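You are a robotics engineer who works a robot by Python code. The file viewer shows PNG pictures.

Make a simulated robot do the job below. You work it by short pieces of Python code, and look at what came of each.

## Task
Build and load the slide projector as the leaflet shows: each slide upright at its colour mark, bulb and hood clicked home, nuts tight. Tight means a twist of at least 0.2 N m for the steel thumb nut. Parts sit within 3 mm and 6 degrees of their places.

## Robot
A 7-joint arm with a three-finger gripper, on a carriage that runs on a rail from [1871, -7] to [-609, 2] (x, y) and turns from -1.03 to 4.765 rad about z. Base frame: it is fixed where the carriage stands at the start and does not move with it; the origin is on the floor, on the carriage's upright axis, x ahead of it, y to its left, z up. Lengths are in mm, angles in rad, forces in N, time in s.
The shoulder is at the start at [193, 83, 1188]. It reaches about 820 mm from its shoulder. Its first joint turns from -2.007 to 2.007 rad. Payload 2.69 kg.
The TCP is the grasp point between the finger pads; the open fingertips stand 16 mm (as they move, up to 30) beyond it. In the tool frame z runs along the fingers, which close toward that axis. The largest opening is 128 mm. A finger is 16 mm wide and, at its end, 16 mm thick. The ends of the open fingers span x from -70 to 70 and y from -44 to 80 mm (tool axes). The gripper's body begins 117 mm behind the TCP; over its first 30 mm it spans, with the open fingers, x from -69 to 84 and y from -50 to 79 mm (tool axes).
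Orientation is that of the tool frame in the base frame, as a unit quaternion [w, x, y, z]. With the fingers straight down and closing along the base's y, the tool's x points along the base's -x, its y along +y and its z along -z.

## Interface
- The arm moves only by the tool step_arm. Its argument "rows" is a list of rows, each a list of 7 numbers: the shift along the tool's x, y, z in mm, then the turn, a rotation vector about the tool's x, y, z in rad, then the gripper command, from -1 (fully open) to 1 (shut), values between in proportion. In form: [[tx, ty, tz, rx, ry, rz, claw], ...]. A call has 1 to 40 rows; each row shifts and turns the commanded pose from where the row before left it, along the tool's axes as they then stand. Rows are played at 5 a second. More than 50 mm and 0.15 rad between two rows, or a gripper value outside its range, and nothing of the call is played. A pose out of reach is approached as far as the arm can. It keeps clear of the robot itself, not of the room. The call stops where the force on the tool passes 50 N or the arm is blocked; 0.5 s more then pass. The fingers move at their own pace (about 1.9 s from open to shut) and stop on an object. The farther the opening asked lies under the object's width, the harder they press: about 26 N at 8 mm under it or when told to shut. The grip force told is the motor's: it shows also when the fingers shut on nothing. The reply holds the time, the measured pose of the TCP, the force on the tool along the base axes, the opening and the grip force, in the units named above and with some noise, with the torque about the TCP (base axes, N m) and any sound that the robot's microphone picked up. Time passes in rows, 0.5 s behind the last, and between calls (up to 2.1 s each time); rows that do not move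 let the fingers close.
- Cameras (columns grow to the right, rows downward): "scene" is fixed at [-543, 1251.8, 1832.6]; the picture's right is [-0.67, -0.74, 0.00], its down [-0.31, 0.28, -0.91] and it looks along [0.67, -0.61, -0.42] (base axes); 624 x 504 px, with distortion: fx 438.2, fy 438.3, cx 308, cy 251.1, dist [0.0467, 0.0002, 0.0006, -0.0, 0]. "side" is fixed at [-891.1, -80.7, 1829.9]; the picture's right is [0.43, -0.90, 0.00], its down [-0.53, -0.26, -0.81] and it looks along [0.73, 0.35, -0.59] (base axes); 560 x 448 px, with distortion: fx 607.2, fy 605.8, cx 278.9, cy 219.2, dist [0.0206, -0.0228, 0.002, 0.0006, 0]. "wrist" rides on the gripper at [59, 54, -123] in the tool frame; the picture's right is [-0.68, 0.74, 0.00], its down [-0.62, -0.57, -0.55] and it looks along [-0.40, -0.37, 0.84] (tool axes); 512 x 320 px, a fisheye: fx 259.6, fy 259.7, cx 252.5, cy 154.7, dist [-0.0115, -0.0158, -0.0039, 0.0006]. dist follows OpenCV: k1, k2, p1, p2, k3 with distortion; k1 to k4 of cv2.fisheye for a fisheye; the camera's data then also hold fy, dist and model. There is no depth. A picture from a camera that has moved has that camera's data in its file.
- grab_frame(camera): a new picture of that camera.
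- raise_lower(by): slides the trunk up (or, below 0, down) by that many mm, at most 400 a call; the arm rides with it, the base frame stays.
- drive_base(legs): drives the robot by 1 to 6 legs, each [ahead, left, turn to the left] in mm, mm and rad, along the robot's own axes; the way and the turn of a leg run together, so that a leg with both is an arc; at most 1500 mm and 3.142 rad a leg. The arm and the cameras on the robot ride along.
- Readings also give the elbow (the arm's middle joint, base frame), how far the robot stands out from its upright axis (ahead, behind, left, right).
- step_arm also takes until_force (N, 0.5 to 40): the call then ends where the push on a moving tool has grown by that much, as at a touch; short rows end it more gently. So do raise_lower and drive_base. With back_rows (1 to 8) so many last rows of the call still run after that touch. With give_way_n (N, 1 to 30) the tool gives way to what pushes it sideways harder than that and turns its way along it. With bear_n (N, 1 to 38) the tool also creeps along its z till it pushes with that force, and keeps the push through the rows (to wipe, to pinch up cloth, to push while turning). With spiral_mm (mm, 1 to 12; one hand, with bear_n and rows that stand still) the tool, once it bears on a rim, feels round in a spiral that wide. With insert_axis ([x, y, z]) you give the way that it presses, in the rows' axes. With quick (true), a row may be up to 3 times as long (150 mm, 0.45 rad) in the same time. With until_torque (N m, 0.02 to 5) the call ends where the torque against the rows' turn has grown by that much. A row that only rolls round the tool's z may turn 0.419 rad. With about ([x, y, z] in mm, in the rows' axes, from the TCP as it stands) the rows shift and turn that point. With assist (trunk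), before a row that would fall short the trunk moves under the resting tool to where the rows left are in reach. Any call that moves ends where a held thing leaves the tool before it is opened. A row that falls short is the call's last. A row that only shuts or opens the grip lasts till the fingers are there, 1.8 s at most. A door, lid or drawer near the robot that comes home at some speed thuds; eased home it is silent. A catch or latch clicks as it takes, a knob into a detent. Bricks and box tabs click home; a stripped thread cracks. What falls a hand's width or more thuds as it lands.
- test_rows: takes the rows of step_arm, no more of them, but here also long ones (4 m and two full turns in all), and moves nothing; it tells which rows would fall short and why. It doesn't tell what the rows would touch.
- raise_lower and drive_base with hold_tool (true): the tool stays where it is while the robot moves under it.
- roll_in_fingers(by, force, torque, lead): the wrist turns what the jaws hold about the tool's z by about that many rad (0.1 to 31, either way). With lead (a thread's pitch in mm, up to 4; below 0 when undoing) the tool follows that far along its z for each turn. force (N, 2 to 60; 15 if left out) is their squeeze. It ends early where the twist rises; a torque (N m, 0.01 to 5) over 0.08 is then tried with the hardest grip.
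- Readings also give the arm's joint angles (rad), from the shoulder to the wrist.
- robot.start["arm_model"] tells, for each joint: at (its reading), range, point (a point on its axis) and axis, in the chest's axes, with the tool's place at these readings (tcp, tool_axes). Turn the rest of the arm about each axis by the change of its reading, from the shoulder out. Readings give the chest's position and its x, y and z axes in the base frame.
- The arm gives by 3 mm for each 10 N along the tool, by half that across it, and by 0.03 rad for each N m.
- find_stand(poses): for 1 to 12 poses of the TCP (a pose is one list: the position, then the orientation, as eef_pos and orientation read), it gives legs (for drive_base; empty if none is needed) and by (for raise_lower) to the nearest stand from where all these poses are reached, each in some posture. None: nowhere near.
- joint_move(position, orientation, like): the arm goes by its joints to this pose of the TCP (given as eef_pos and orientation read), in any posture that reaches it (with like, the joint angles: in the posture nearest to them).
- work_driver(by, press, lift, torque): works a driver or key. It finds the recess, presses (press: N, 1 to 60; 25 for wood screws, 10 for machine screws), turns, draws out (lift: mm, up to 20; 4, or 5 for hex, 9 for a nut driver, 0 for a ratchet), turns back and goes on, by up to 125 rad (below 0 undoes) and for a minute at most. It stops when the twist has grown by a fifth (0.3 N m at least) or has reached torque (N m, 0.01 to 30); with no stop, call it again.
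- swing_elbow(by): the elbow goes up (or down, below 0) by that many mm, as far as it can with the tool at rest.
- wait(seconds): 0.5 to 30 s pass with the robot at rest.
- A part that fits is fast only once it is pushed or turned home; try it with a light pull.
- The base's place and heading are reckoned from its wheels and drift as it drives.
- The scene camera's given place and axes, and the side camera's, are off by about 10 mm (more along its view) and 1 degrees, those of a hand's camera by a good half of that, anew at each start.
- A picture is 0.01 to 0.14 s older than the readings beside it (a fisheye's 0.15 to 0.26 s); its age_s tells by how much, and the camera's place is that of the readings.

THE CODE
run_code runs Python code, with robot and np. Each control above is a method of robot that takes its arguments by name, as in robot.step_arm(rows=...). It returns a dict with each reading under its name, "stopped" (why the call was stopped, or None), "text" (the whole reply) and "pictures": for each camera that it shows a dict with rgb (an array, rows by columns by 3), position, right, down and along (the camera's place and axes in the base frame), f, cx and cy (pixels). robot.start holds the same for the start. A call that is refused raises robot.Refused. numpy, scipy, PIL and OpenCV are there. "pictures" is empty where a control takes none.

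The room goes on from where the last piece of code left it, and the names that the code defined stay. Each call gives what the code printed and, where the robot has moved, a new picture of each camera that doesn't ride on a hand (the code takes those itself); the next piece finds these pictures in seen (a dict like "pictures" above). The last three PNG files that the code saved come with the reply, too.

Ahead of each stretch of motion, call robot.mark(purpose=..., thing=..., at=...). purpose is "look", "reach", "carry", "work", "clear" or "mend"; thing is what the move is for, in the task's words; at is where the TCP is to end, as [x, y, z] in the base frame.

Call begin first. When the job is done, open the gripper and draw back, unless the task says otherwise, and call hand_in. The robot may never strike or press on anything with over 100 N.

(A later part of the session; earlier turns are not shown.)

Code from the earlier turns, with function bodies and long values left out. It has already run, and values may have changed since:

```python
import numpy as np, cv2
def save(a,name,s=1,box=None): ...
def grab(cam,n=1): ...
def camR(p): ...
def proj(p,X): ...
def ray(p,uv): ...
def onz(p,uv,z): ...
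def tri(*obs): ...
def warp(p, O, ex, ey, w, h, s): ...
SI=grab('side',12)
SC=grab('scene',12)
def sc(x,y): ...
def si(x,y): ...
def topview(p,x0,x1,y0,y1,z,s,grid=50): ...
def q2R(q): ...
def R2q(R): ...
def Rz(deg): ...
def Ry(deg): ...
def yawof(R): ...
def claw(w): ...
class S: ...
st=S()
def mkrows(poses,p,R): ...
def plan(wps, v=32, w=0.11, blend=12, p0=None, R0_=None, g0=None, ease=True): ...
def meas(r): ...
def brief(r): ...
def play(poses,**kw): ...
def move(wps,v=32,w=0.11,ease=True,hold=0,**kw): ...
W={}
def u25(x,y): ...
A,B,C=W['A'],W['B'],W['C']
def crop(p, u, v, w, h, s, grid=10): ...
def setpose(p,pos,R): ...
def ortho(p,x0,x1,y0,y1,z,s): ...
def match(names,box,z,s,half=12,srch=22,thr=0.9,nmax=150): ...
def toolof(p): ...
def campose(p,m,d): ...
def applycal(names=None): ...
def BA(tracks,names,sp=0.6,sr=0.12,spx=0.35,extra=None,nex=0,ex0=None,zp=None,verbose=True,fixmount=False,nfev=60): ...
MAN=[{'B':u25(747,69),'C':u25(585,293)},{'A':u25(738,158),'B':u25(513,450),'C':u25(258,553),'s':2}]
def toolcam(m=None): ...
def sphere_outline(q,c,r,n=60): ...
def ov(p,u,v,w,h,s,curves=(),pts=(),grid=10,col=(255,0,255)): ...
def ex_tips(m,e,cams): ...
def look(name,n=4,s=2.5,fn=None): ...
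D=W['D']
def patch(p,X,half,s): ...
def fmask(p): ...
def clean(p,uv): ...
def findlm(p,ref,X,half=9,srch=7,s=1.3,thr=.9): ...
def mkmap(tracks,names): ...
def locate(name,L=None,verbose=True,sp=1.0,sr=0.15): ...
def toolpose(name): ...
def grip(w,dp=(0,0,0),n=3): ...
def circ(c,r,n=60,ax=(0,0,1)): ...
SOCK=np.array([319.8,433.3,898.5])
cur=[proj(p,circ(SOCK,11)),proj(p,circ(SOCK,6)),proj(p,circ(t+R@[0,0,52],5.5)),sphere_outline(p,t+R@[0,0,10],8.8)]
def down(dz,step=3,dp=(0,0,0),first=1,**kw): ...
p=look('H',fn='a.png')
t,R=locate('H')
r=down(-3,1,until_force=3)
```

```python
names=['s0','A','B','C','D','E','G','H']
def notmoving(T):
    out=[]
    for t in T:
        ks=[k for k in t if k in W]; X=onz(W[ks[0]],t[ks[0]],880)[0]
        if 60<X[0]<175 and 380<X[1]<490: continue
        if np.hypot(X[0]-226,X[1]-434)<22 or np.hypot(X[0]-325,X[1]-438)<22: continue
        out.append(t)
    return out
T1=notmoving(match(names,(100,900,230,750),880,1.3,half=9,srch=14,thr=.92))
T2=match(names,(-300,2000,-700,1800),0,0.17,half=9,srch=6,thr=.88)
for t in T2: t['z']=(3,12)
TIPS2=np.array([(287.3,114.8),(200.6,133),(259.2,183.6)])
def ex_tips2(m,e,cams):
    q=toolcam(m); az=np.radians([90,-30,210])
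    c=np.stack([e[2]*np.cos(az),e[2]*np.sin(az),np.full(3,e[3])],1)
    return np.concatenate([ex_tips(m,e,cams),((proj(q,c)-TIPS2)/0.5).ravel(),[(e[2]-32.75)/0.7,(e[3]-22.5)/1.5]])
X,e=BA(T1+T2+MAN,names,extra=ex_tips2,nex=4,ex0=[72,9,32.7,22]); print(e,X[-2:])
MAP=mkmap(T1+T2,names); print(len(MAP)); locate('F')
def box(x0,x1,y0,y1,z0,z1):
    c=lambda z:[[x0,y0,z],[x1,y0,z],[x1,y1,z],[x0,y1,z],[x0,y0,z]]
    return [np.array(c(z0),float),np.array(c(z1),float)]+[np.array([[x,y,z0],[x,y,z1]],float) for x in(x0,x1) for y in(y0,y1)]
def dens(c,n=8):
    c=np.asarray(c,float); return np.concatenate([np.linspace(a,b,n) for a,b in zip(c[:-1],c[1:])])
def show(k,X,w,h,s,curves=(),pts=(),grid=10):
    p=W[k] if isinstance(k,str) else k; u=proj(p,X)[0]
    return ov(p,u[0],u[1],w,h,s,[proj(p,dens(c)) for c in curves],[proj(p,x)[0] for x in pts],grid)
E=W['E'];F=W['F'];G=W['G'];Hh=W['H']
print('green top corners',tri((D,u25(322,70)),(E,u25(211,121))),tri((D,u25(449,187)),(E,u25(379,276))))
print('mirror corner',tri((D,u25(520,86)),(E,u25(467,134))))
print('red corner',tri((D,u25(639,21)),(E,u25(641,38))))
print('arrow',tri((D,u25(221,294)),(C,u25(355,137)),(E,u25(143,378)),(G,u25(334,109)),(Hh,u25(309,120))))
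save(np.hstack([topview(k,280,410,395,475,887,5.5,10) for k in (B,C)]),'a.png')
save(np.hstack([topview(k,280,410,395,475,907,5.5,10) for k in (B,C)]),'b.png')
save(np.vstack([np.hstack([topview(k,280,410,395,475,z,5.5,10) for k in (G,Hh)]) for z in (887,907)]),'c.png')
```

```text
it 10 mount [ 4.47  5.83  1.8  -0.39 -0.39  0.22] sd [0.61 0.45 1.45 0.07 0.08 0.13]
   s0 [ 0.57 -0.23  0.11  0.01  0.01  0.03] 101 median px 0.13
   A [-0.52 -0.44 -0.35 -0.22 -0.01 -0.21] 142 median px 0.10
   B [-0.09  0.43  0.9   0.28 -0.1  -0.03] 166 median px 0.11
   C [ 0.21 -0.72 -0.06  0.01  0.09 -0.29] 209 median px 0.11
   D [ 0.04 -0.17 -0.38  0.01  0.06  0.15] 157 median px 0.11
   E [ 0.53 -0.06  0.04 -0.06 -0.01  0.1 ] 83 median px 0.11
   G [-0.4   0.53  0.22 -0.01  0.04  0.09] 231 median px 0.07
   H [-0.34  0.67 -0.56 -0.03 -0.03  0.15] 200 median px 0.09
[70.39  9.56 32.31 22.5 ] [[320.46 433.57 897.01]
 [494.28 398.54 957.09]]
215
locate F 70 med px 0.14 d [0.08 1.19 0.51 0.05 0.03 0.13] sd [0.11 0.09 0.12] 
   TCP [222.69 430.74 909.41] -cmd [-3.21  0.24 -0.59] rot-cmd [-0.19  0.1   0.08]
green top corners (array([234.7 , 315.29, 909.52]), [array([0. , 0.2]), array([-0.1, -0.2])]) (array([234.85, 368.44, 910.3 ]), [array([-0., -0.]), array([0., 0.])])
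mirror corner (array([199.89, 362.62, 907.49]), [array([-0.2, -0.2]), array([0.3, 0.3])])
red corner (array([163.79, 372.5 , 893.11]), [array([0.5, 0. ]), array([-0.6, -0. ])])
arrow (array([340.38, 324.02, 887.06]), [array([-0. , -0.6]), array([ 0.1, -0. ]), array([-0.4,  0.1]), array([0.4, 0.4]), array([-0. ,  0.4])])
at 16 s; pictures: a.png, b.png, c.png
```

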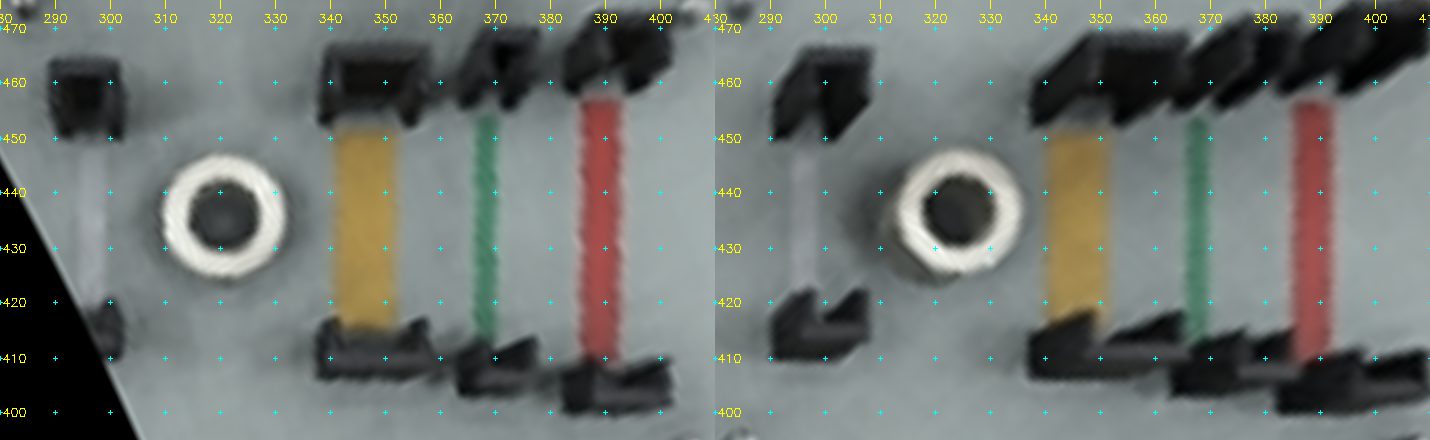

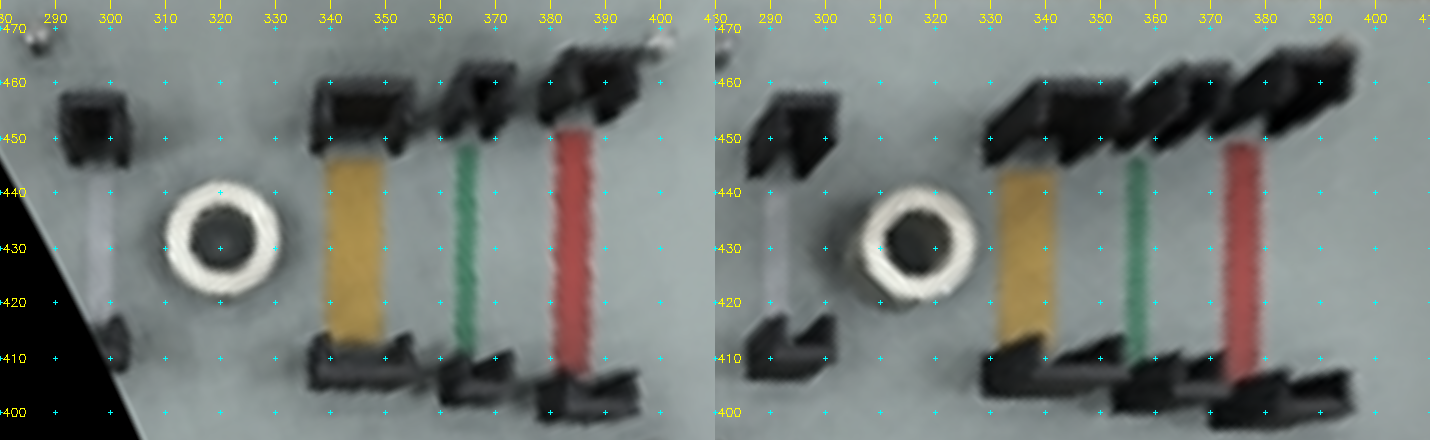

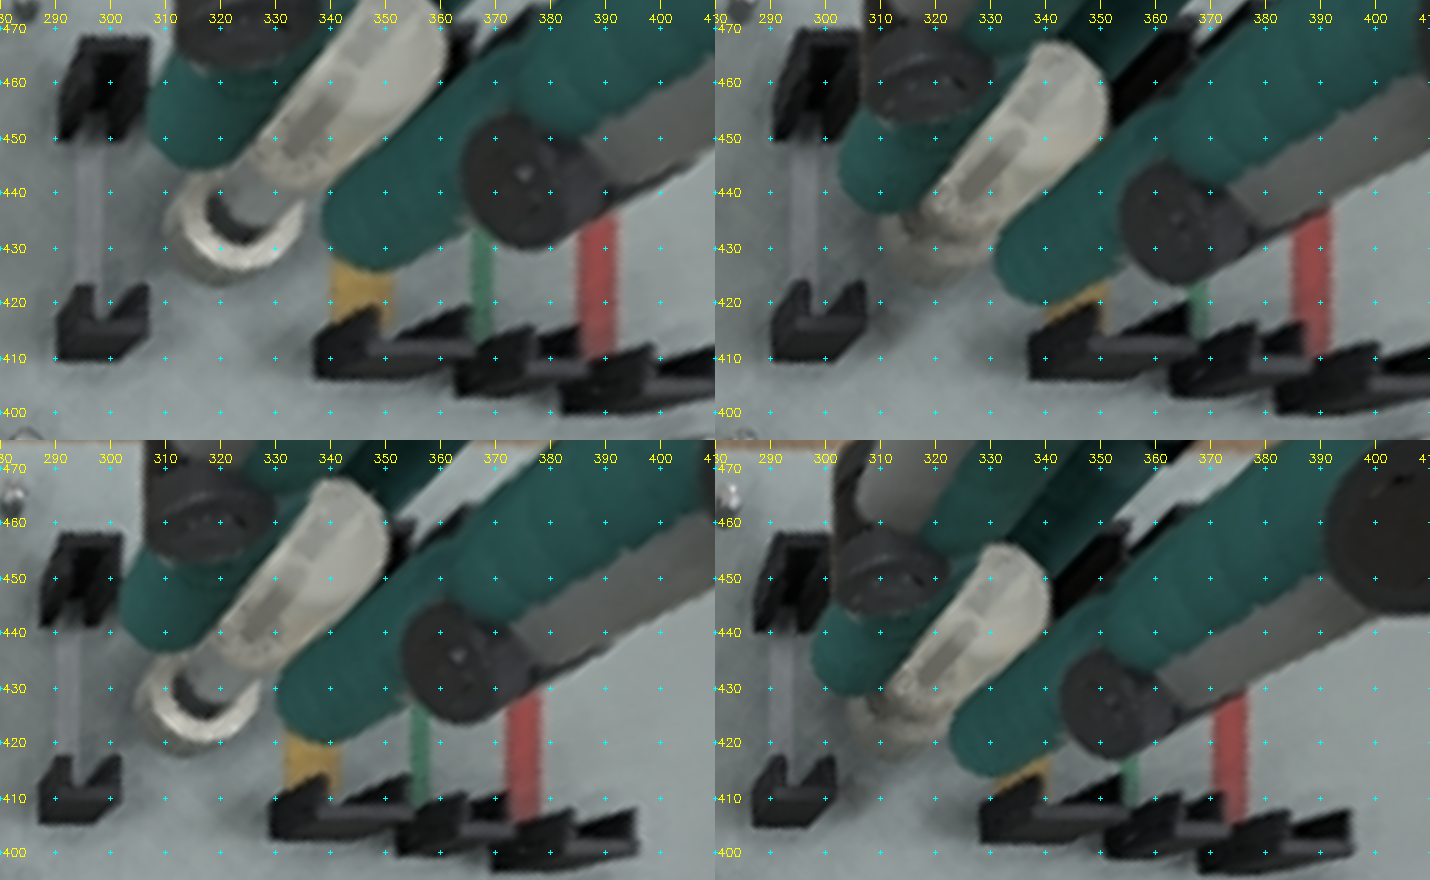

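```python
st.p,st.R=np.array([319.5,433.5,939.8]),Ry(90)
robot.mark(purpose='clear',thing='bulb',at=[319.5,433.5,985])
r=play([(st.p.copy(),st.R,claw(30))]*2+plan([([319.5,433.5,985],None,claw(30),20)],g0=claw(30))[:-1])
robot.mark(purpose='reach',thing='mirror',at=[200,341.7,915])
r=move([([300,420,990],None,None),([200.5,341.7,975],None,claw(28)),([200.5,341.7,950],None,claw(28),16)])
p=look('I',fn='a.png'); t,R=locate('I')
```

```text
t 18.0 p [320.6 432.4 984.1] err [ 1.1  -1.1   1.39] yaw 90.0 rerr(deg) [ 0.16 -0.    0.  ] F [-0.1, -0.4, 0.2] T [0.05, -0.01, -0.02] w 29.5 gf 0.1 | stopped: None
   >> joints allow a turn about the tool's z of: [4.014, -2.443]
t 20.3 p [200.9 339.6 950.5] err [ 0.4 -2.1  0.5] yaw 89.9 rerr(deg) [ 0.16  0.16 -0.08] F [0.7, -0.9, -0.7] T [0.01, 0.01, -0.01] w 28.0 gf 0.0 | stopped: None
   >> joints allow a turn about the tool's z of: [3.316, -2.793]
locate I 103 med px 0.16 d [-1.15  0.55 -1.82 -0.05 -0.04  0.06] sd [0.22 0.17 0.21] 
   TCP [200.42 341.89 948.64] -cmd [-0.08  0.19 -1.36] rot-cmd [0.02 0.08 0.03]
at 20 s; pictures: scene, side, a.png
```

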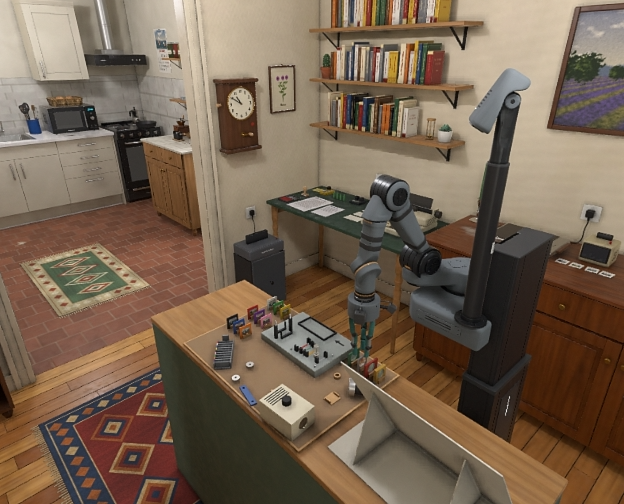

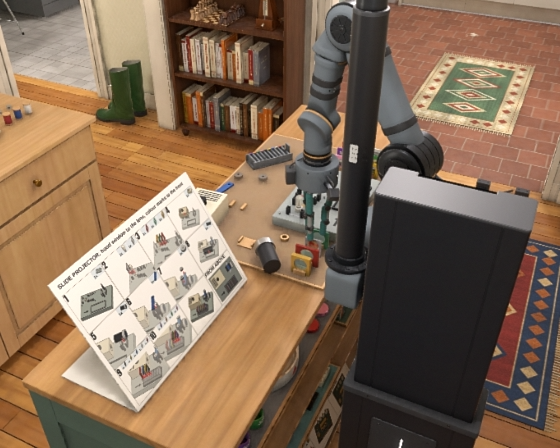

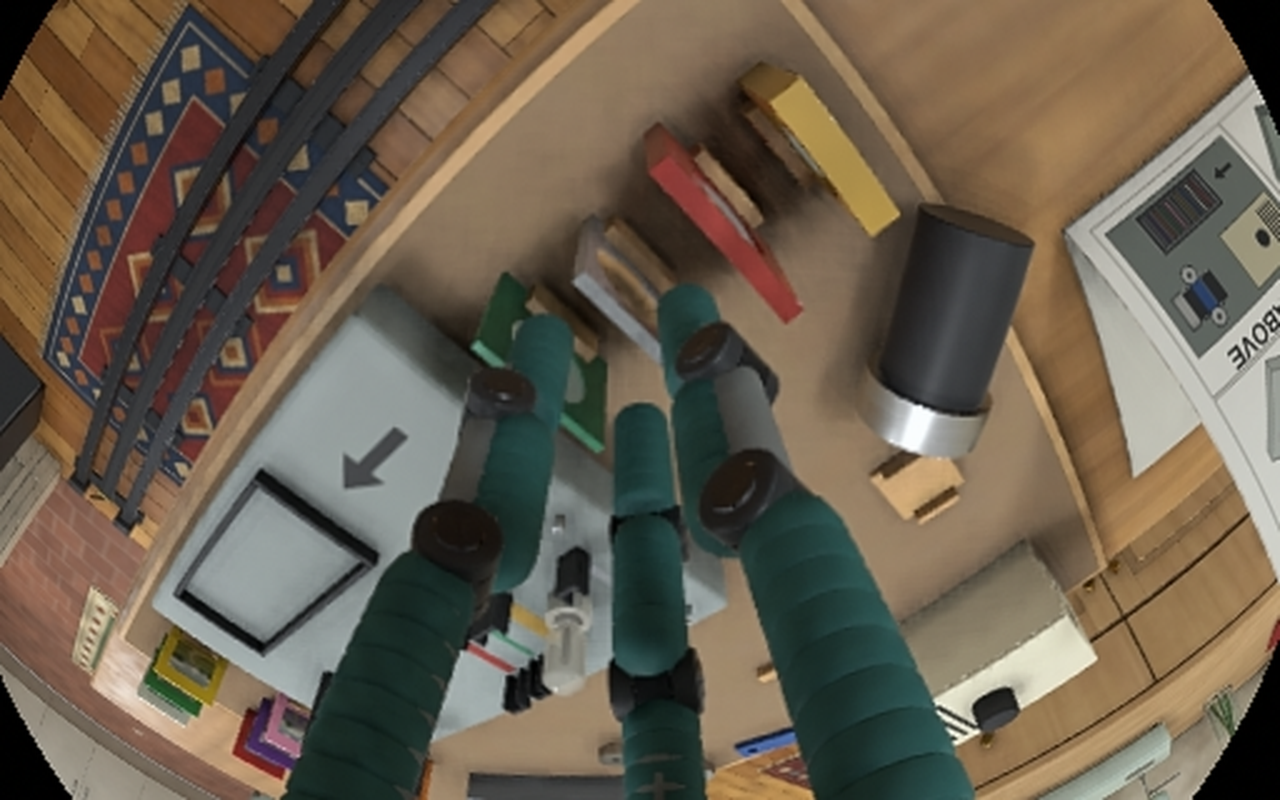

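```python
I=W['I']
print('red corner',tri((D,u25(639,21)),(E,u25(641,38)),(I,u25(786,325))))
print('green corner',tri((D,u25(322,70)),(E,u25(211,121)),(I,u25(471,349))),tri((D,u25(449,187)),(E,u25(379,276)),(I,u25(597,453))))
save(np.vstack([topview(I,110,250,300,385,909,7,10),topview(E,110,250,300,385,909,7,10)]),'a.png')
save(np.hstack([crop(I,475,100,80,130,9),crop(D,460,45,100,130,9)[:, :720]]),'b.png')
S2=grab('scene',8);S3=grab('side',8)
save(np.hstack([crop(SC,368,365,50,50,12),crop(SI,307,248,50,50,12)]),'c.png')
```

```text
red corner (array([164.  , 371.94, 908.26]), [array([ 0.2, -0.1]), array([-1.1,  0.6]), array([ 0.6, -0.3])])
green corner (array([235.12, 315.12, 909.34]), [array([-0.3,  0.4]), array([-0.4,  0.1]), array([ 0.6, -0.5])]) (array([236.25, 368.4 , 907.84]), [array([-0.5,  0.3]), array([-0. , -0.2]), array([ 0.4, -0.2])])
at 20 s; pictures: a.png, b.png, c.png
```

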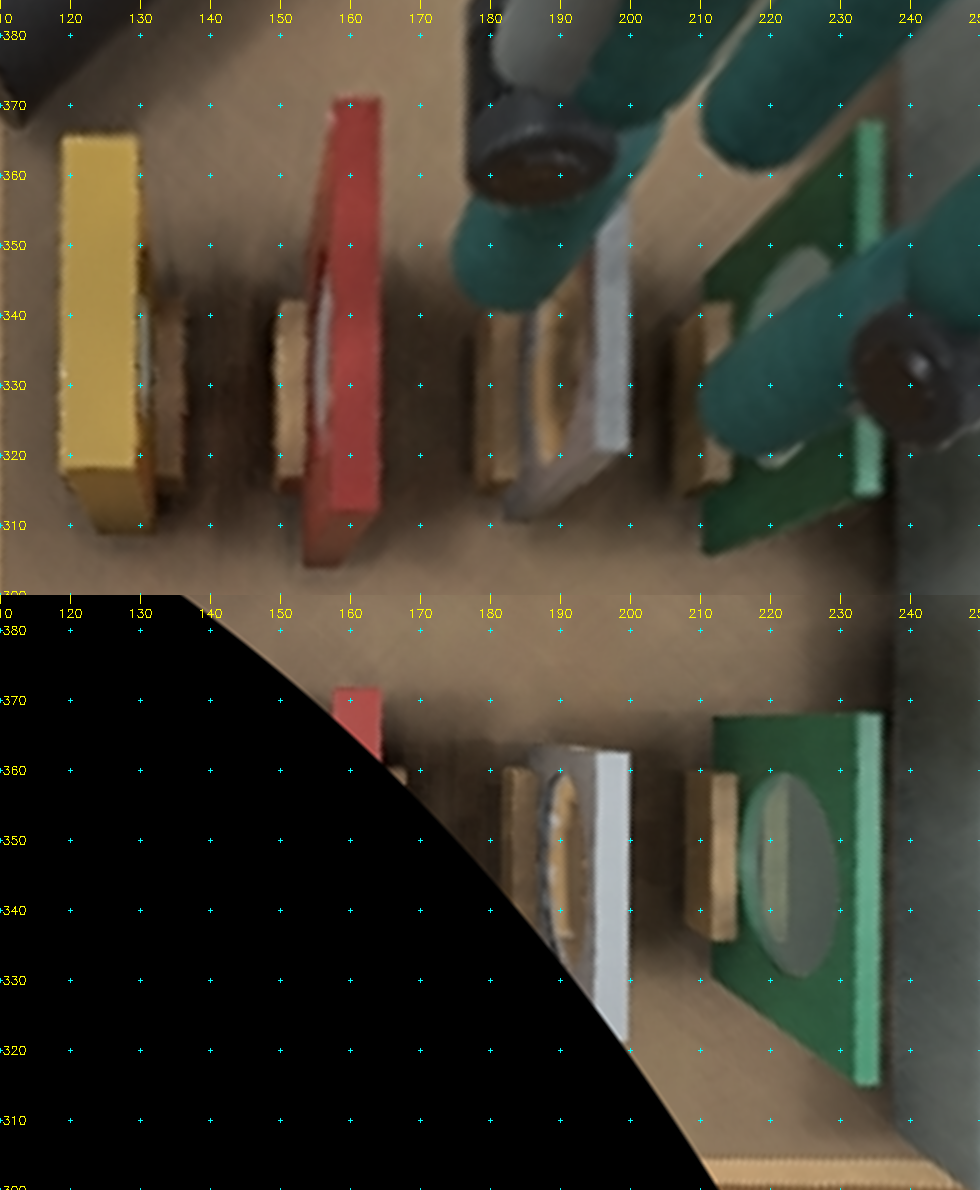

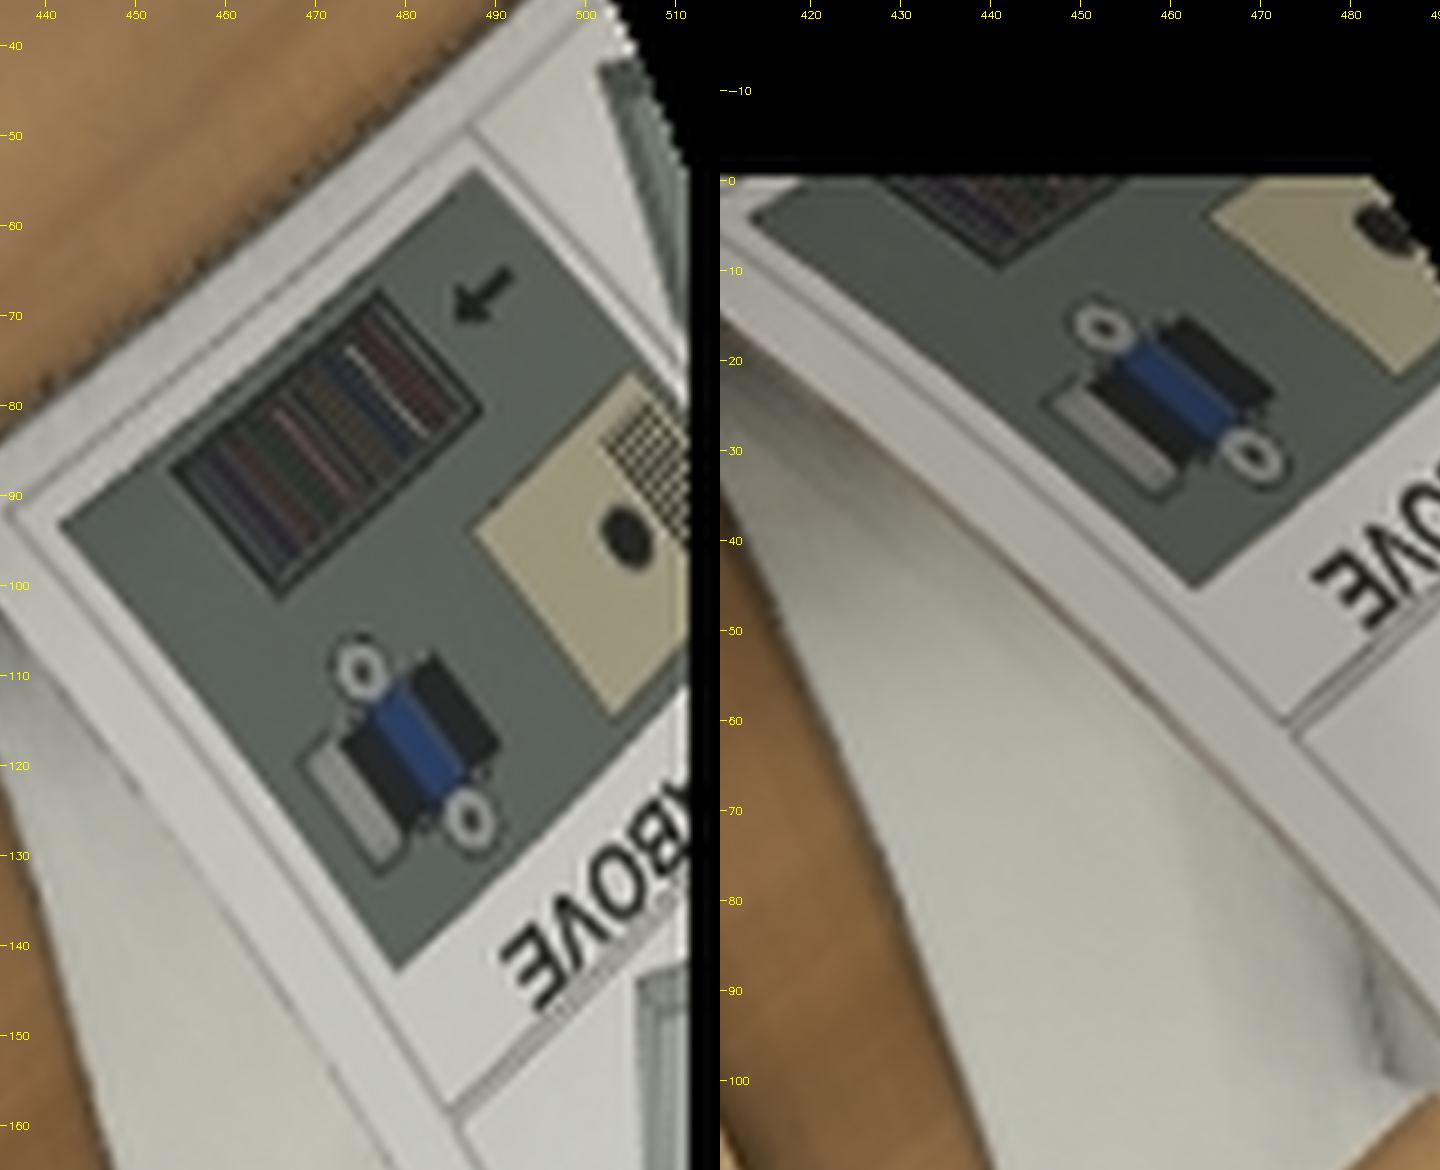

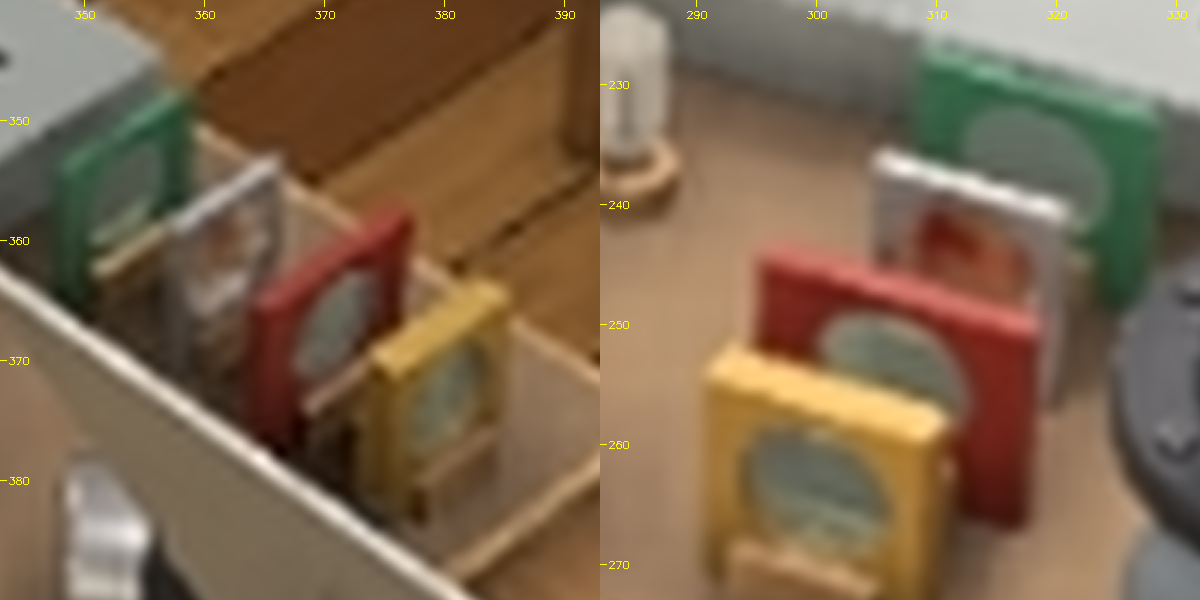

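```python
def sync(name):
    # take the located pose as the present command (free air only)
    t,R=toolpose(name); st.p=t.copy()
sync('I')
r=move([([200.2,341.8,919],None,claw(28),14)])
r=grip(2)
p=look('J',fn='a.png'); t,R=locate('J')
```

```text
t 21.8 p [200.8 340.4 920.6] err [ 0.6 -1.4  1.6] yaw 90.0 rerr(deg) [0.16 0.16 0.  ] F [0.2, 0.2, 0.5] T [-0.03, 0.0, 0.02] w 28.0 gf 0.1 | stopped: None
   >> joints allow a turn about the tool's z of: [3.665, -2.967]
t 22.9 p [199.6 341.  920.9] err [-0.6 -0.8  1.9] yaw 89.9 rerr(deg) [ 0.    0.32 -0.08] F [-2.4, -0.8, -1.1] T [-0.01, 0.1, -0.03] w 11.5 gf 26.3 | stopped: None
   >> mean force: [-0.99, 0.07, 0.2]
   >> joints allow a turn about the tool's z of: [3.665, -2.967]
locate J 90 med px 0.16 d [-0.8  -0.62 -0.54 -0.06 -0.02  0.02] sd [0.29 0.18 0.23] 
   TCP [200.72 342.05 919.33] -cmd [0.52 0.25 0.33] rot-cmd [ 0.04  0.22 -0.02]
at 23 s; pictures: scene, side, a.png
```

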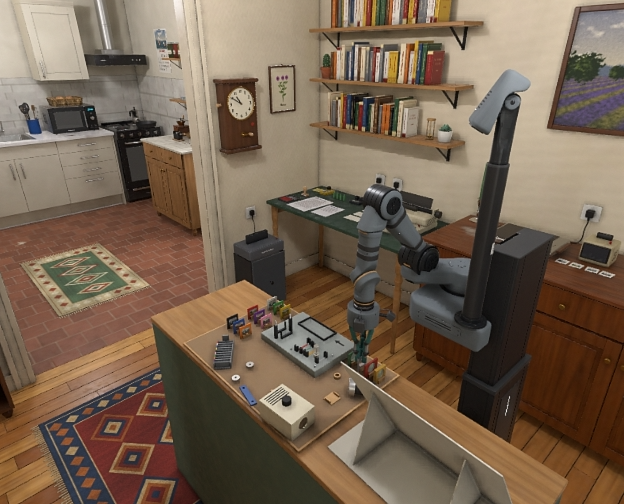

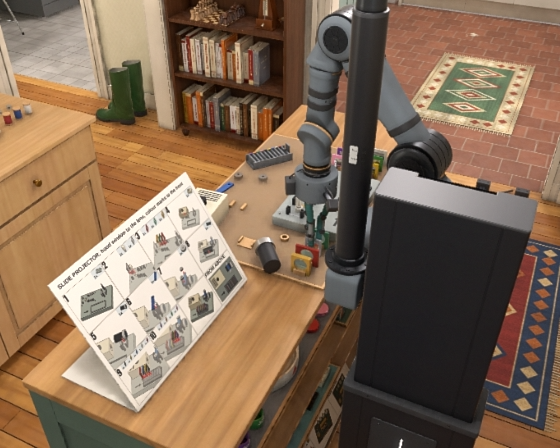

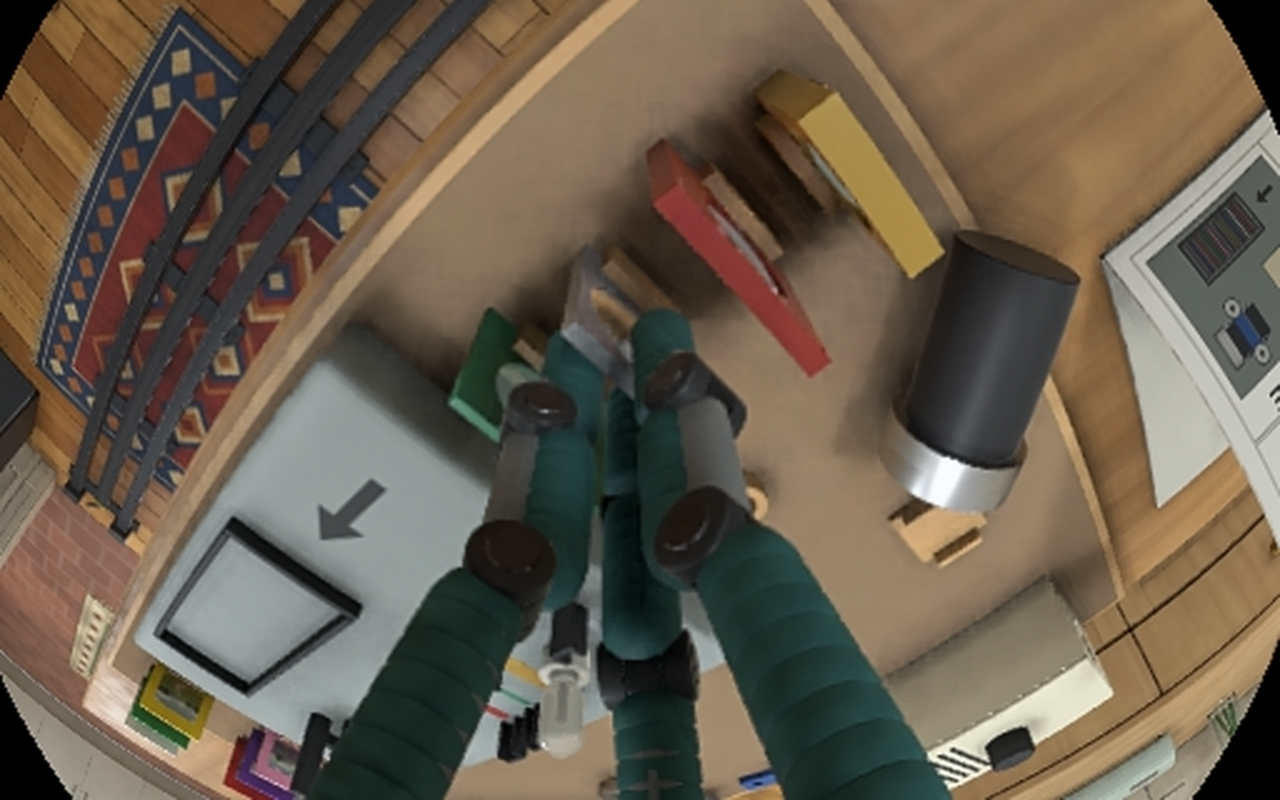

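```python
robot.mark(purpose='carry',thing='mirror',at=[299.4,433.8,950])
r=move([([200,341.8,945],None,None,16),([203,345,988],None,None),([299.0,433.6,992],None,None),([299.0,433.6,976],None,None,14)])
p=look('K',fn='a.png'); t,R=locate('K')
def plate_tool(w,th,h,yc,zb,xc=0):
    return box(xc-w/2,xc+w/2,yc-th/2,yc+th/2,zb-h,zb)
def inworld(cs,t,R): return [t+np.asarray(c)@R.T for c in cs]
def holder(xc,w,th,yc=433.6,z0=885.5,z1=907): return box(xc-th/2,xc+th/2,yc-w/2,yc+w/2,z0,z1)
cs=inworld(plate_tool(42,5,52,2.9,63.8),t,R)
X0=t+R@[0,0,55]
save(np.hstack([show('K',X0,80,90,9,cs),show('K',X0,80,90,9,holder(296.5,42,5))]),'b.png')
save(show('K',X0,80,90,12),'c.png')
```

```text
t 25.4 p [298.7 434.5 978.5] err [-0.3  0.9  2.5] yaw 90.0 rerr(deg) [0.08 0.08 0.  ] F [0.2, 0.6, -0.7] T [-0.01, 0.01, 0.0] w 11.5 gf 25.7 | stopped: None
   >> joints allow a turn about the tool's z of: [3.665, -2.443]
locate K 131 med px 0.13 d [-1.83  0.42  1.15 -0.05  0.11  0.11] sd [0.08 0.08 0.1 ] 
   TCP [298.34 434.62 977.74] -cmd [-0.66  1.02  1.74] rot-cmd [0.07 0.15 0.05]
at 25 s; pictures: scene, side, a.png, b.png, c.png
```

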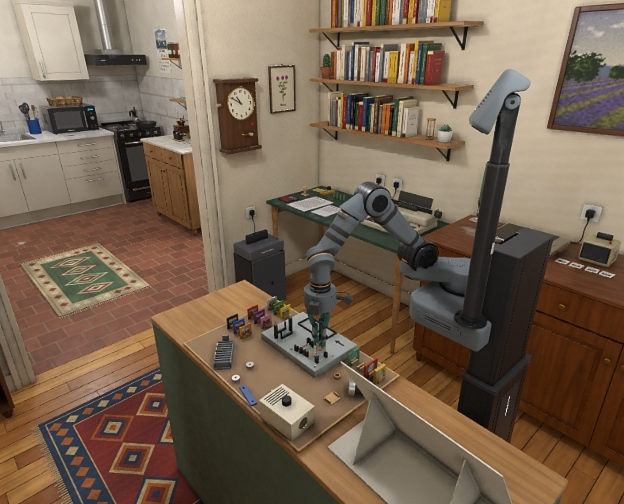

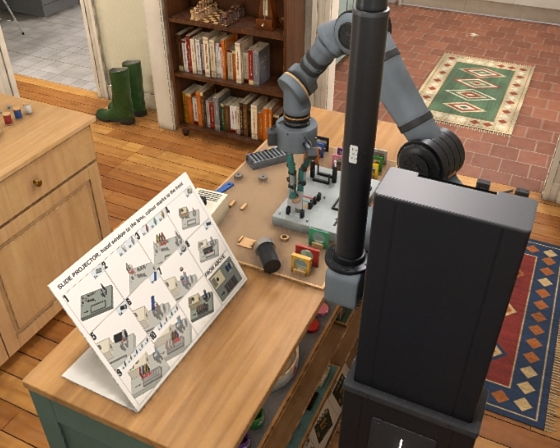

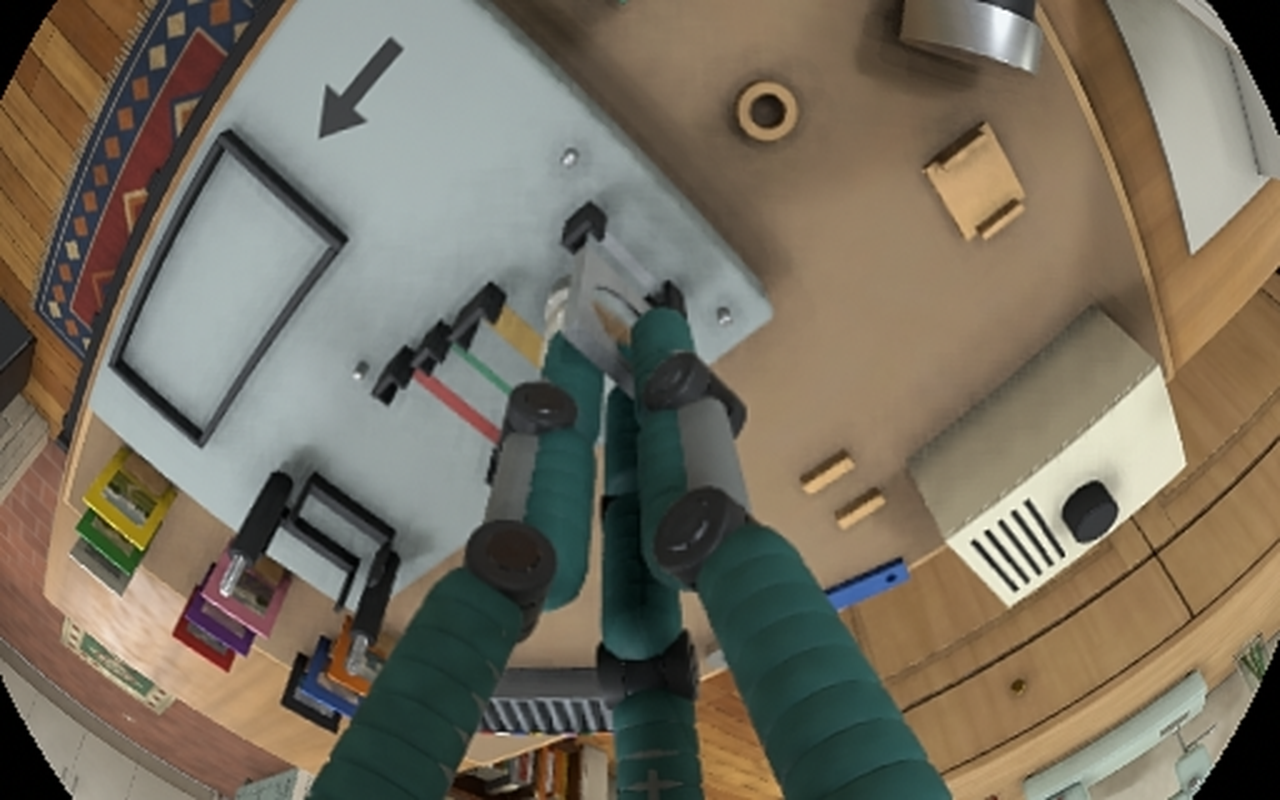

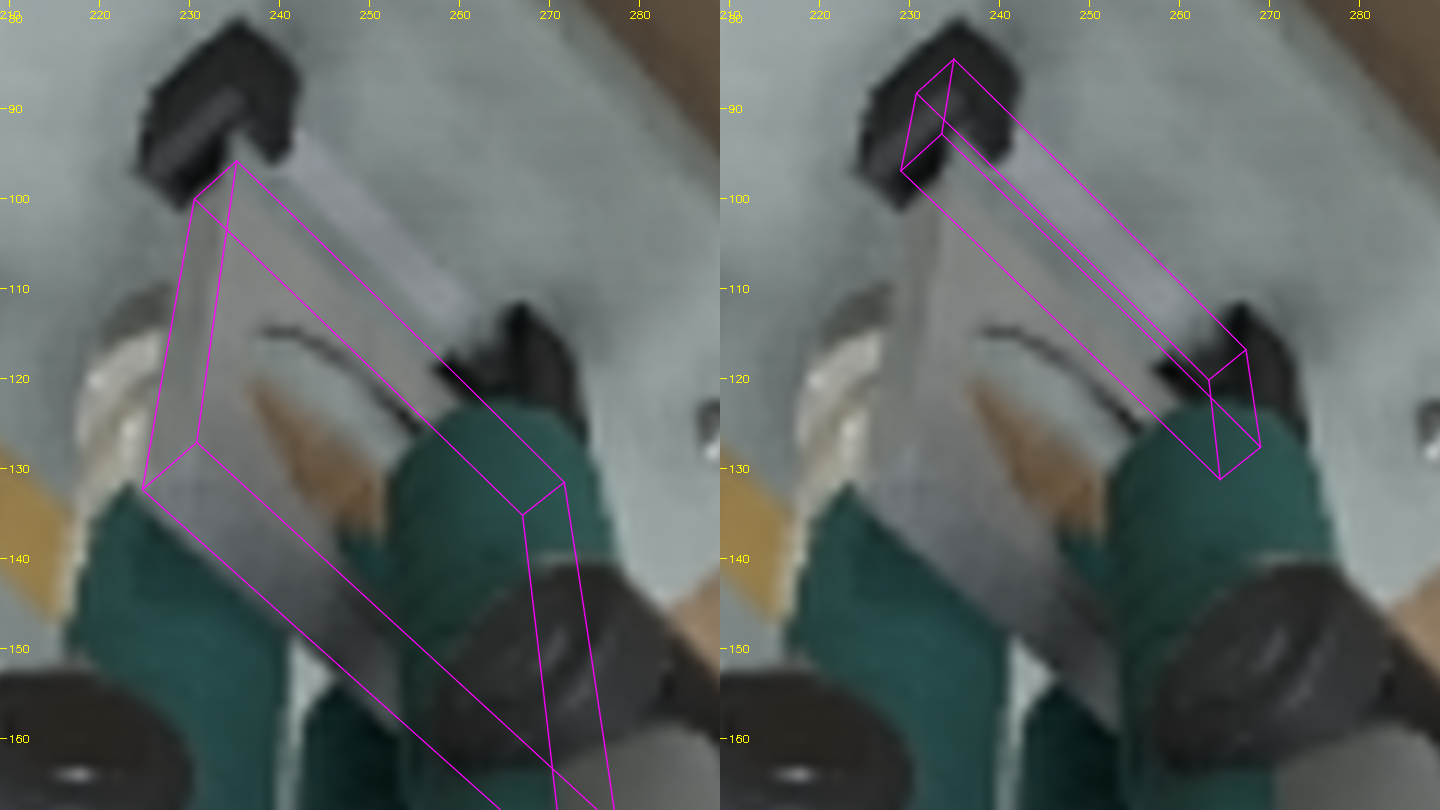

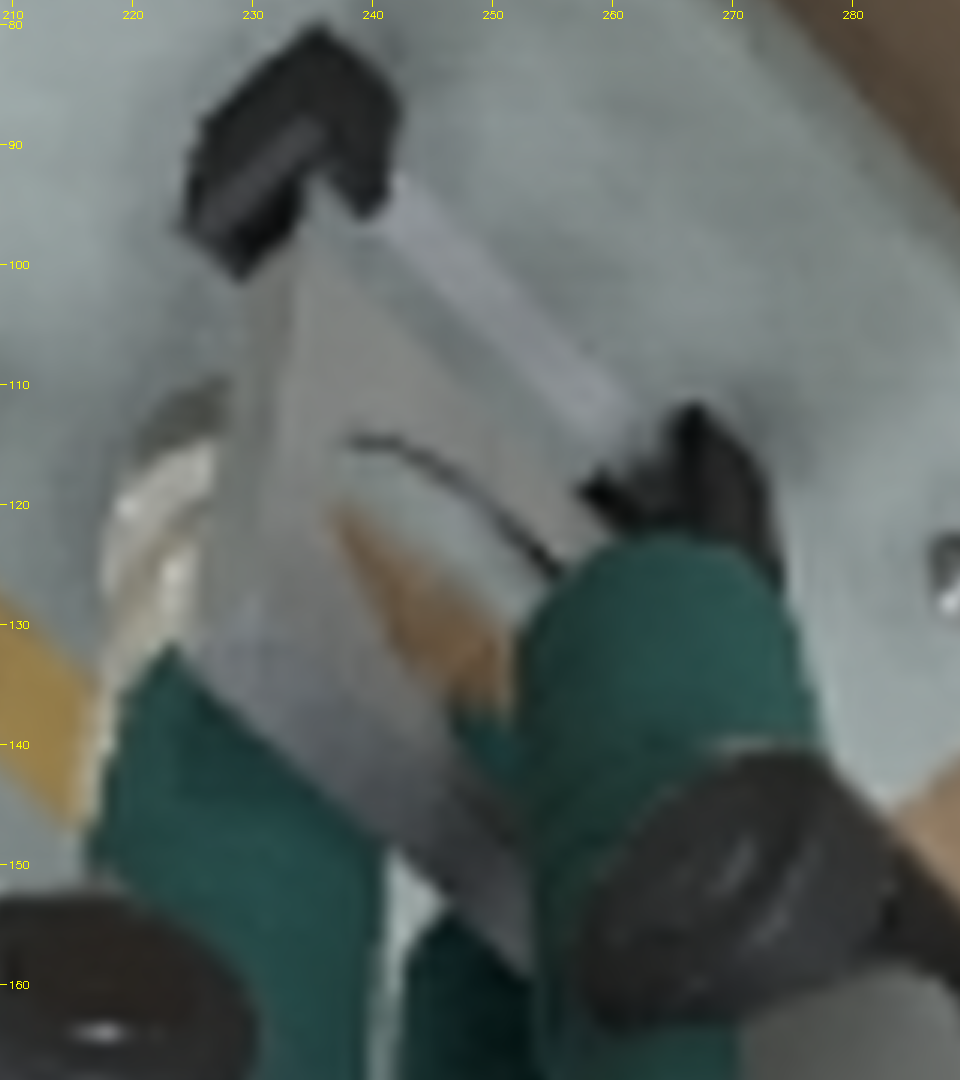

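```python
sync('K')
r=down(31,3,(0.9,-1.0,0),until_force=4)
p=look('L',fn='a.png'); t,R=locate('L')
save(show('L',t+R@[0,0,45],90,100,10,inworld(plate_tool(42,5,52,2.9,63.8),t,R)),'b.png')
```

```text
t 26.6 p [299.  433.6 972.7] err [-0.24 -0.02 25.96] yaw 90.0 rerr(deg) [0.   0.16 0.  ] F [-0.9, 0.4, -0.2] T [0.0, 0.04, 0.02] w 11.5 gf 26.2 | stopped: stopped in row 3: the force on the tool changed by as much as was asked; the commanded pose now lies on the row's line, as far along as the tool got
   >> joints allow a turn about the tool's z of: [3.665, -2.443]
   >> stopped in row 3: the force on the tool changed by as much as was asked; the commanded pose now lies on the row's line, as far along as the tool got
locate L 131 med px 0.15 d [-0.89  0.64 -0.39  0.1   0.14  0.03] sd [0.08 0.07 0.1 ] 
   TCP [298.84 432.1  971.51] -cmd [-0.16 -1.5  -1.19] rot-cmd [0.04 0.02 0.02]
at 27 s; pictures: scene, side, a.png, b.png
```

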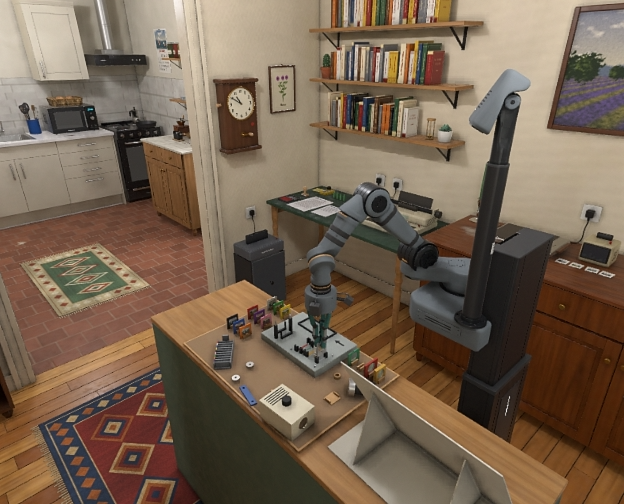

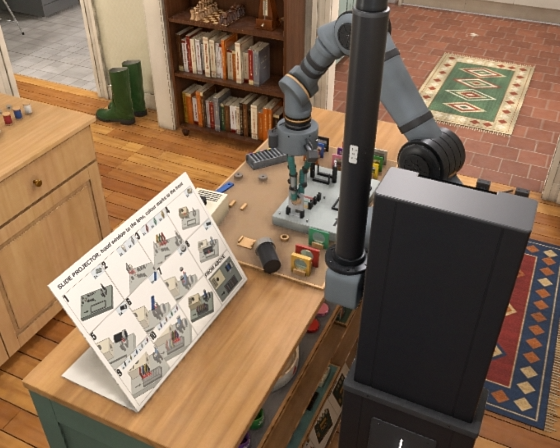

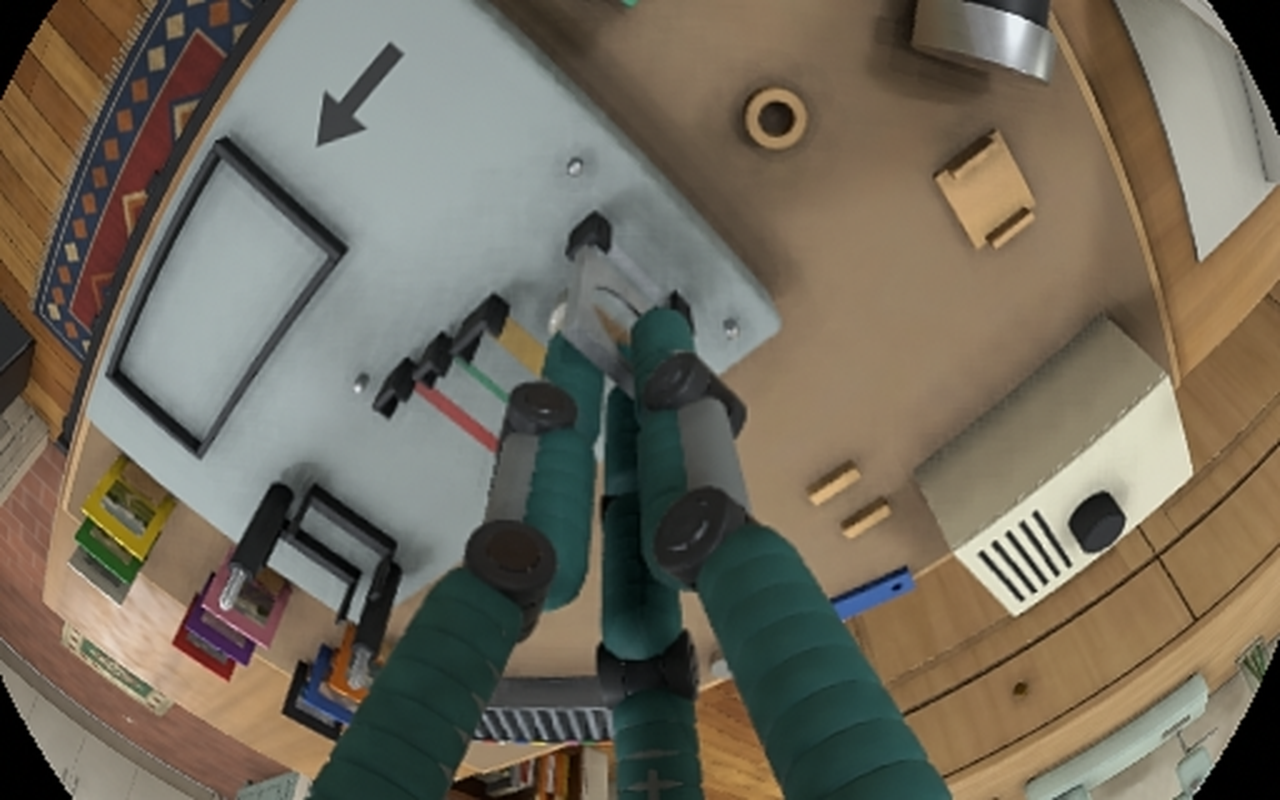

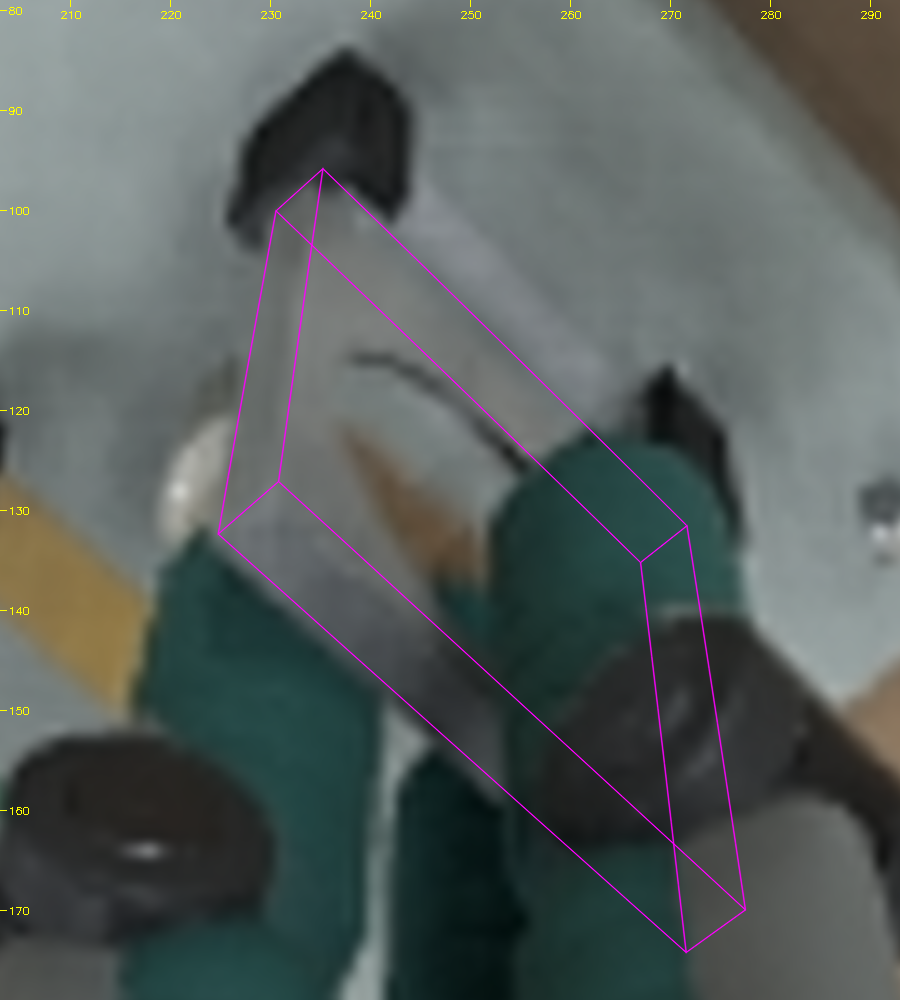

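```python
sync('L'); st.R=Ry(90)
r=play([(st.p+[0.5,1.5,0.3],st.R,st.g)])
p=look('M'); t,R=locate('M')
save(show('M',t+R@[0,0,45],90,100,10,inworld(plate_tool(42,5,52,2.9,63.8),t,R)),'b.png')
```

```text
t 27.2 p [301.8 434.8 973.7] err [2.46 1.2  1.89] yaw 90.0 rerr(deg) [0.16 0.16 0.  ] F [-0.8, -1.1, -0.3] T [0.02, 0.01, -0.01] w 11.5 gf 25.6 | stopped: None
   >> joints allow a turn about the tool's z of: [3.665, -2.443]
locate M 126 med px 0.13 d [-1.7  -1.72 -1.4  -0.11  0.12  0.02] sd [0.08 0.07 0.1 ] 
   TCP [300.32 433.67 971.36] -cmd [ 0.98  0.07 -0.44] rot-cmd [-0.01  0.26 -0.01]
at 27 s; pictures: scene, side, b.png
```

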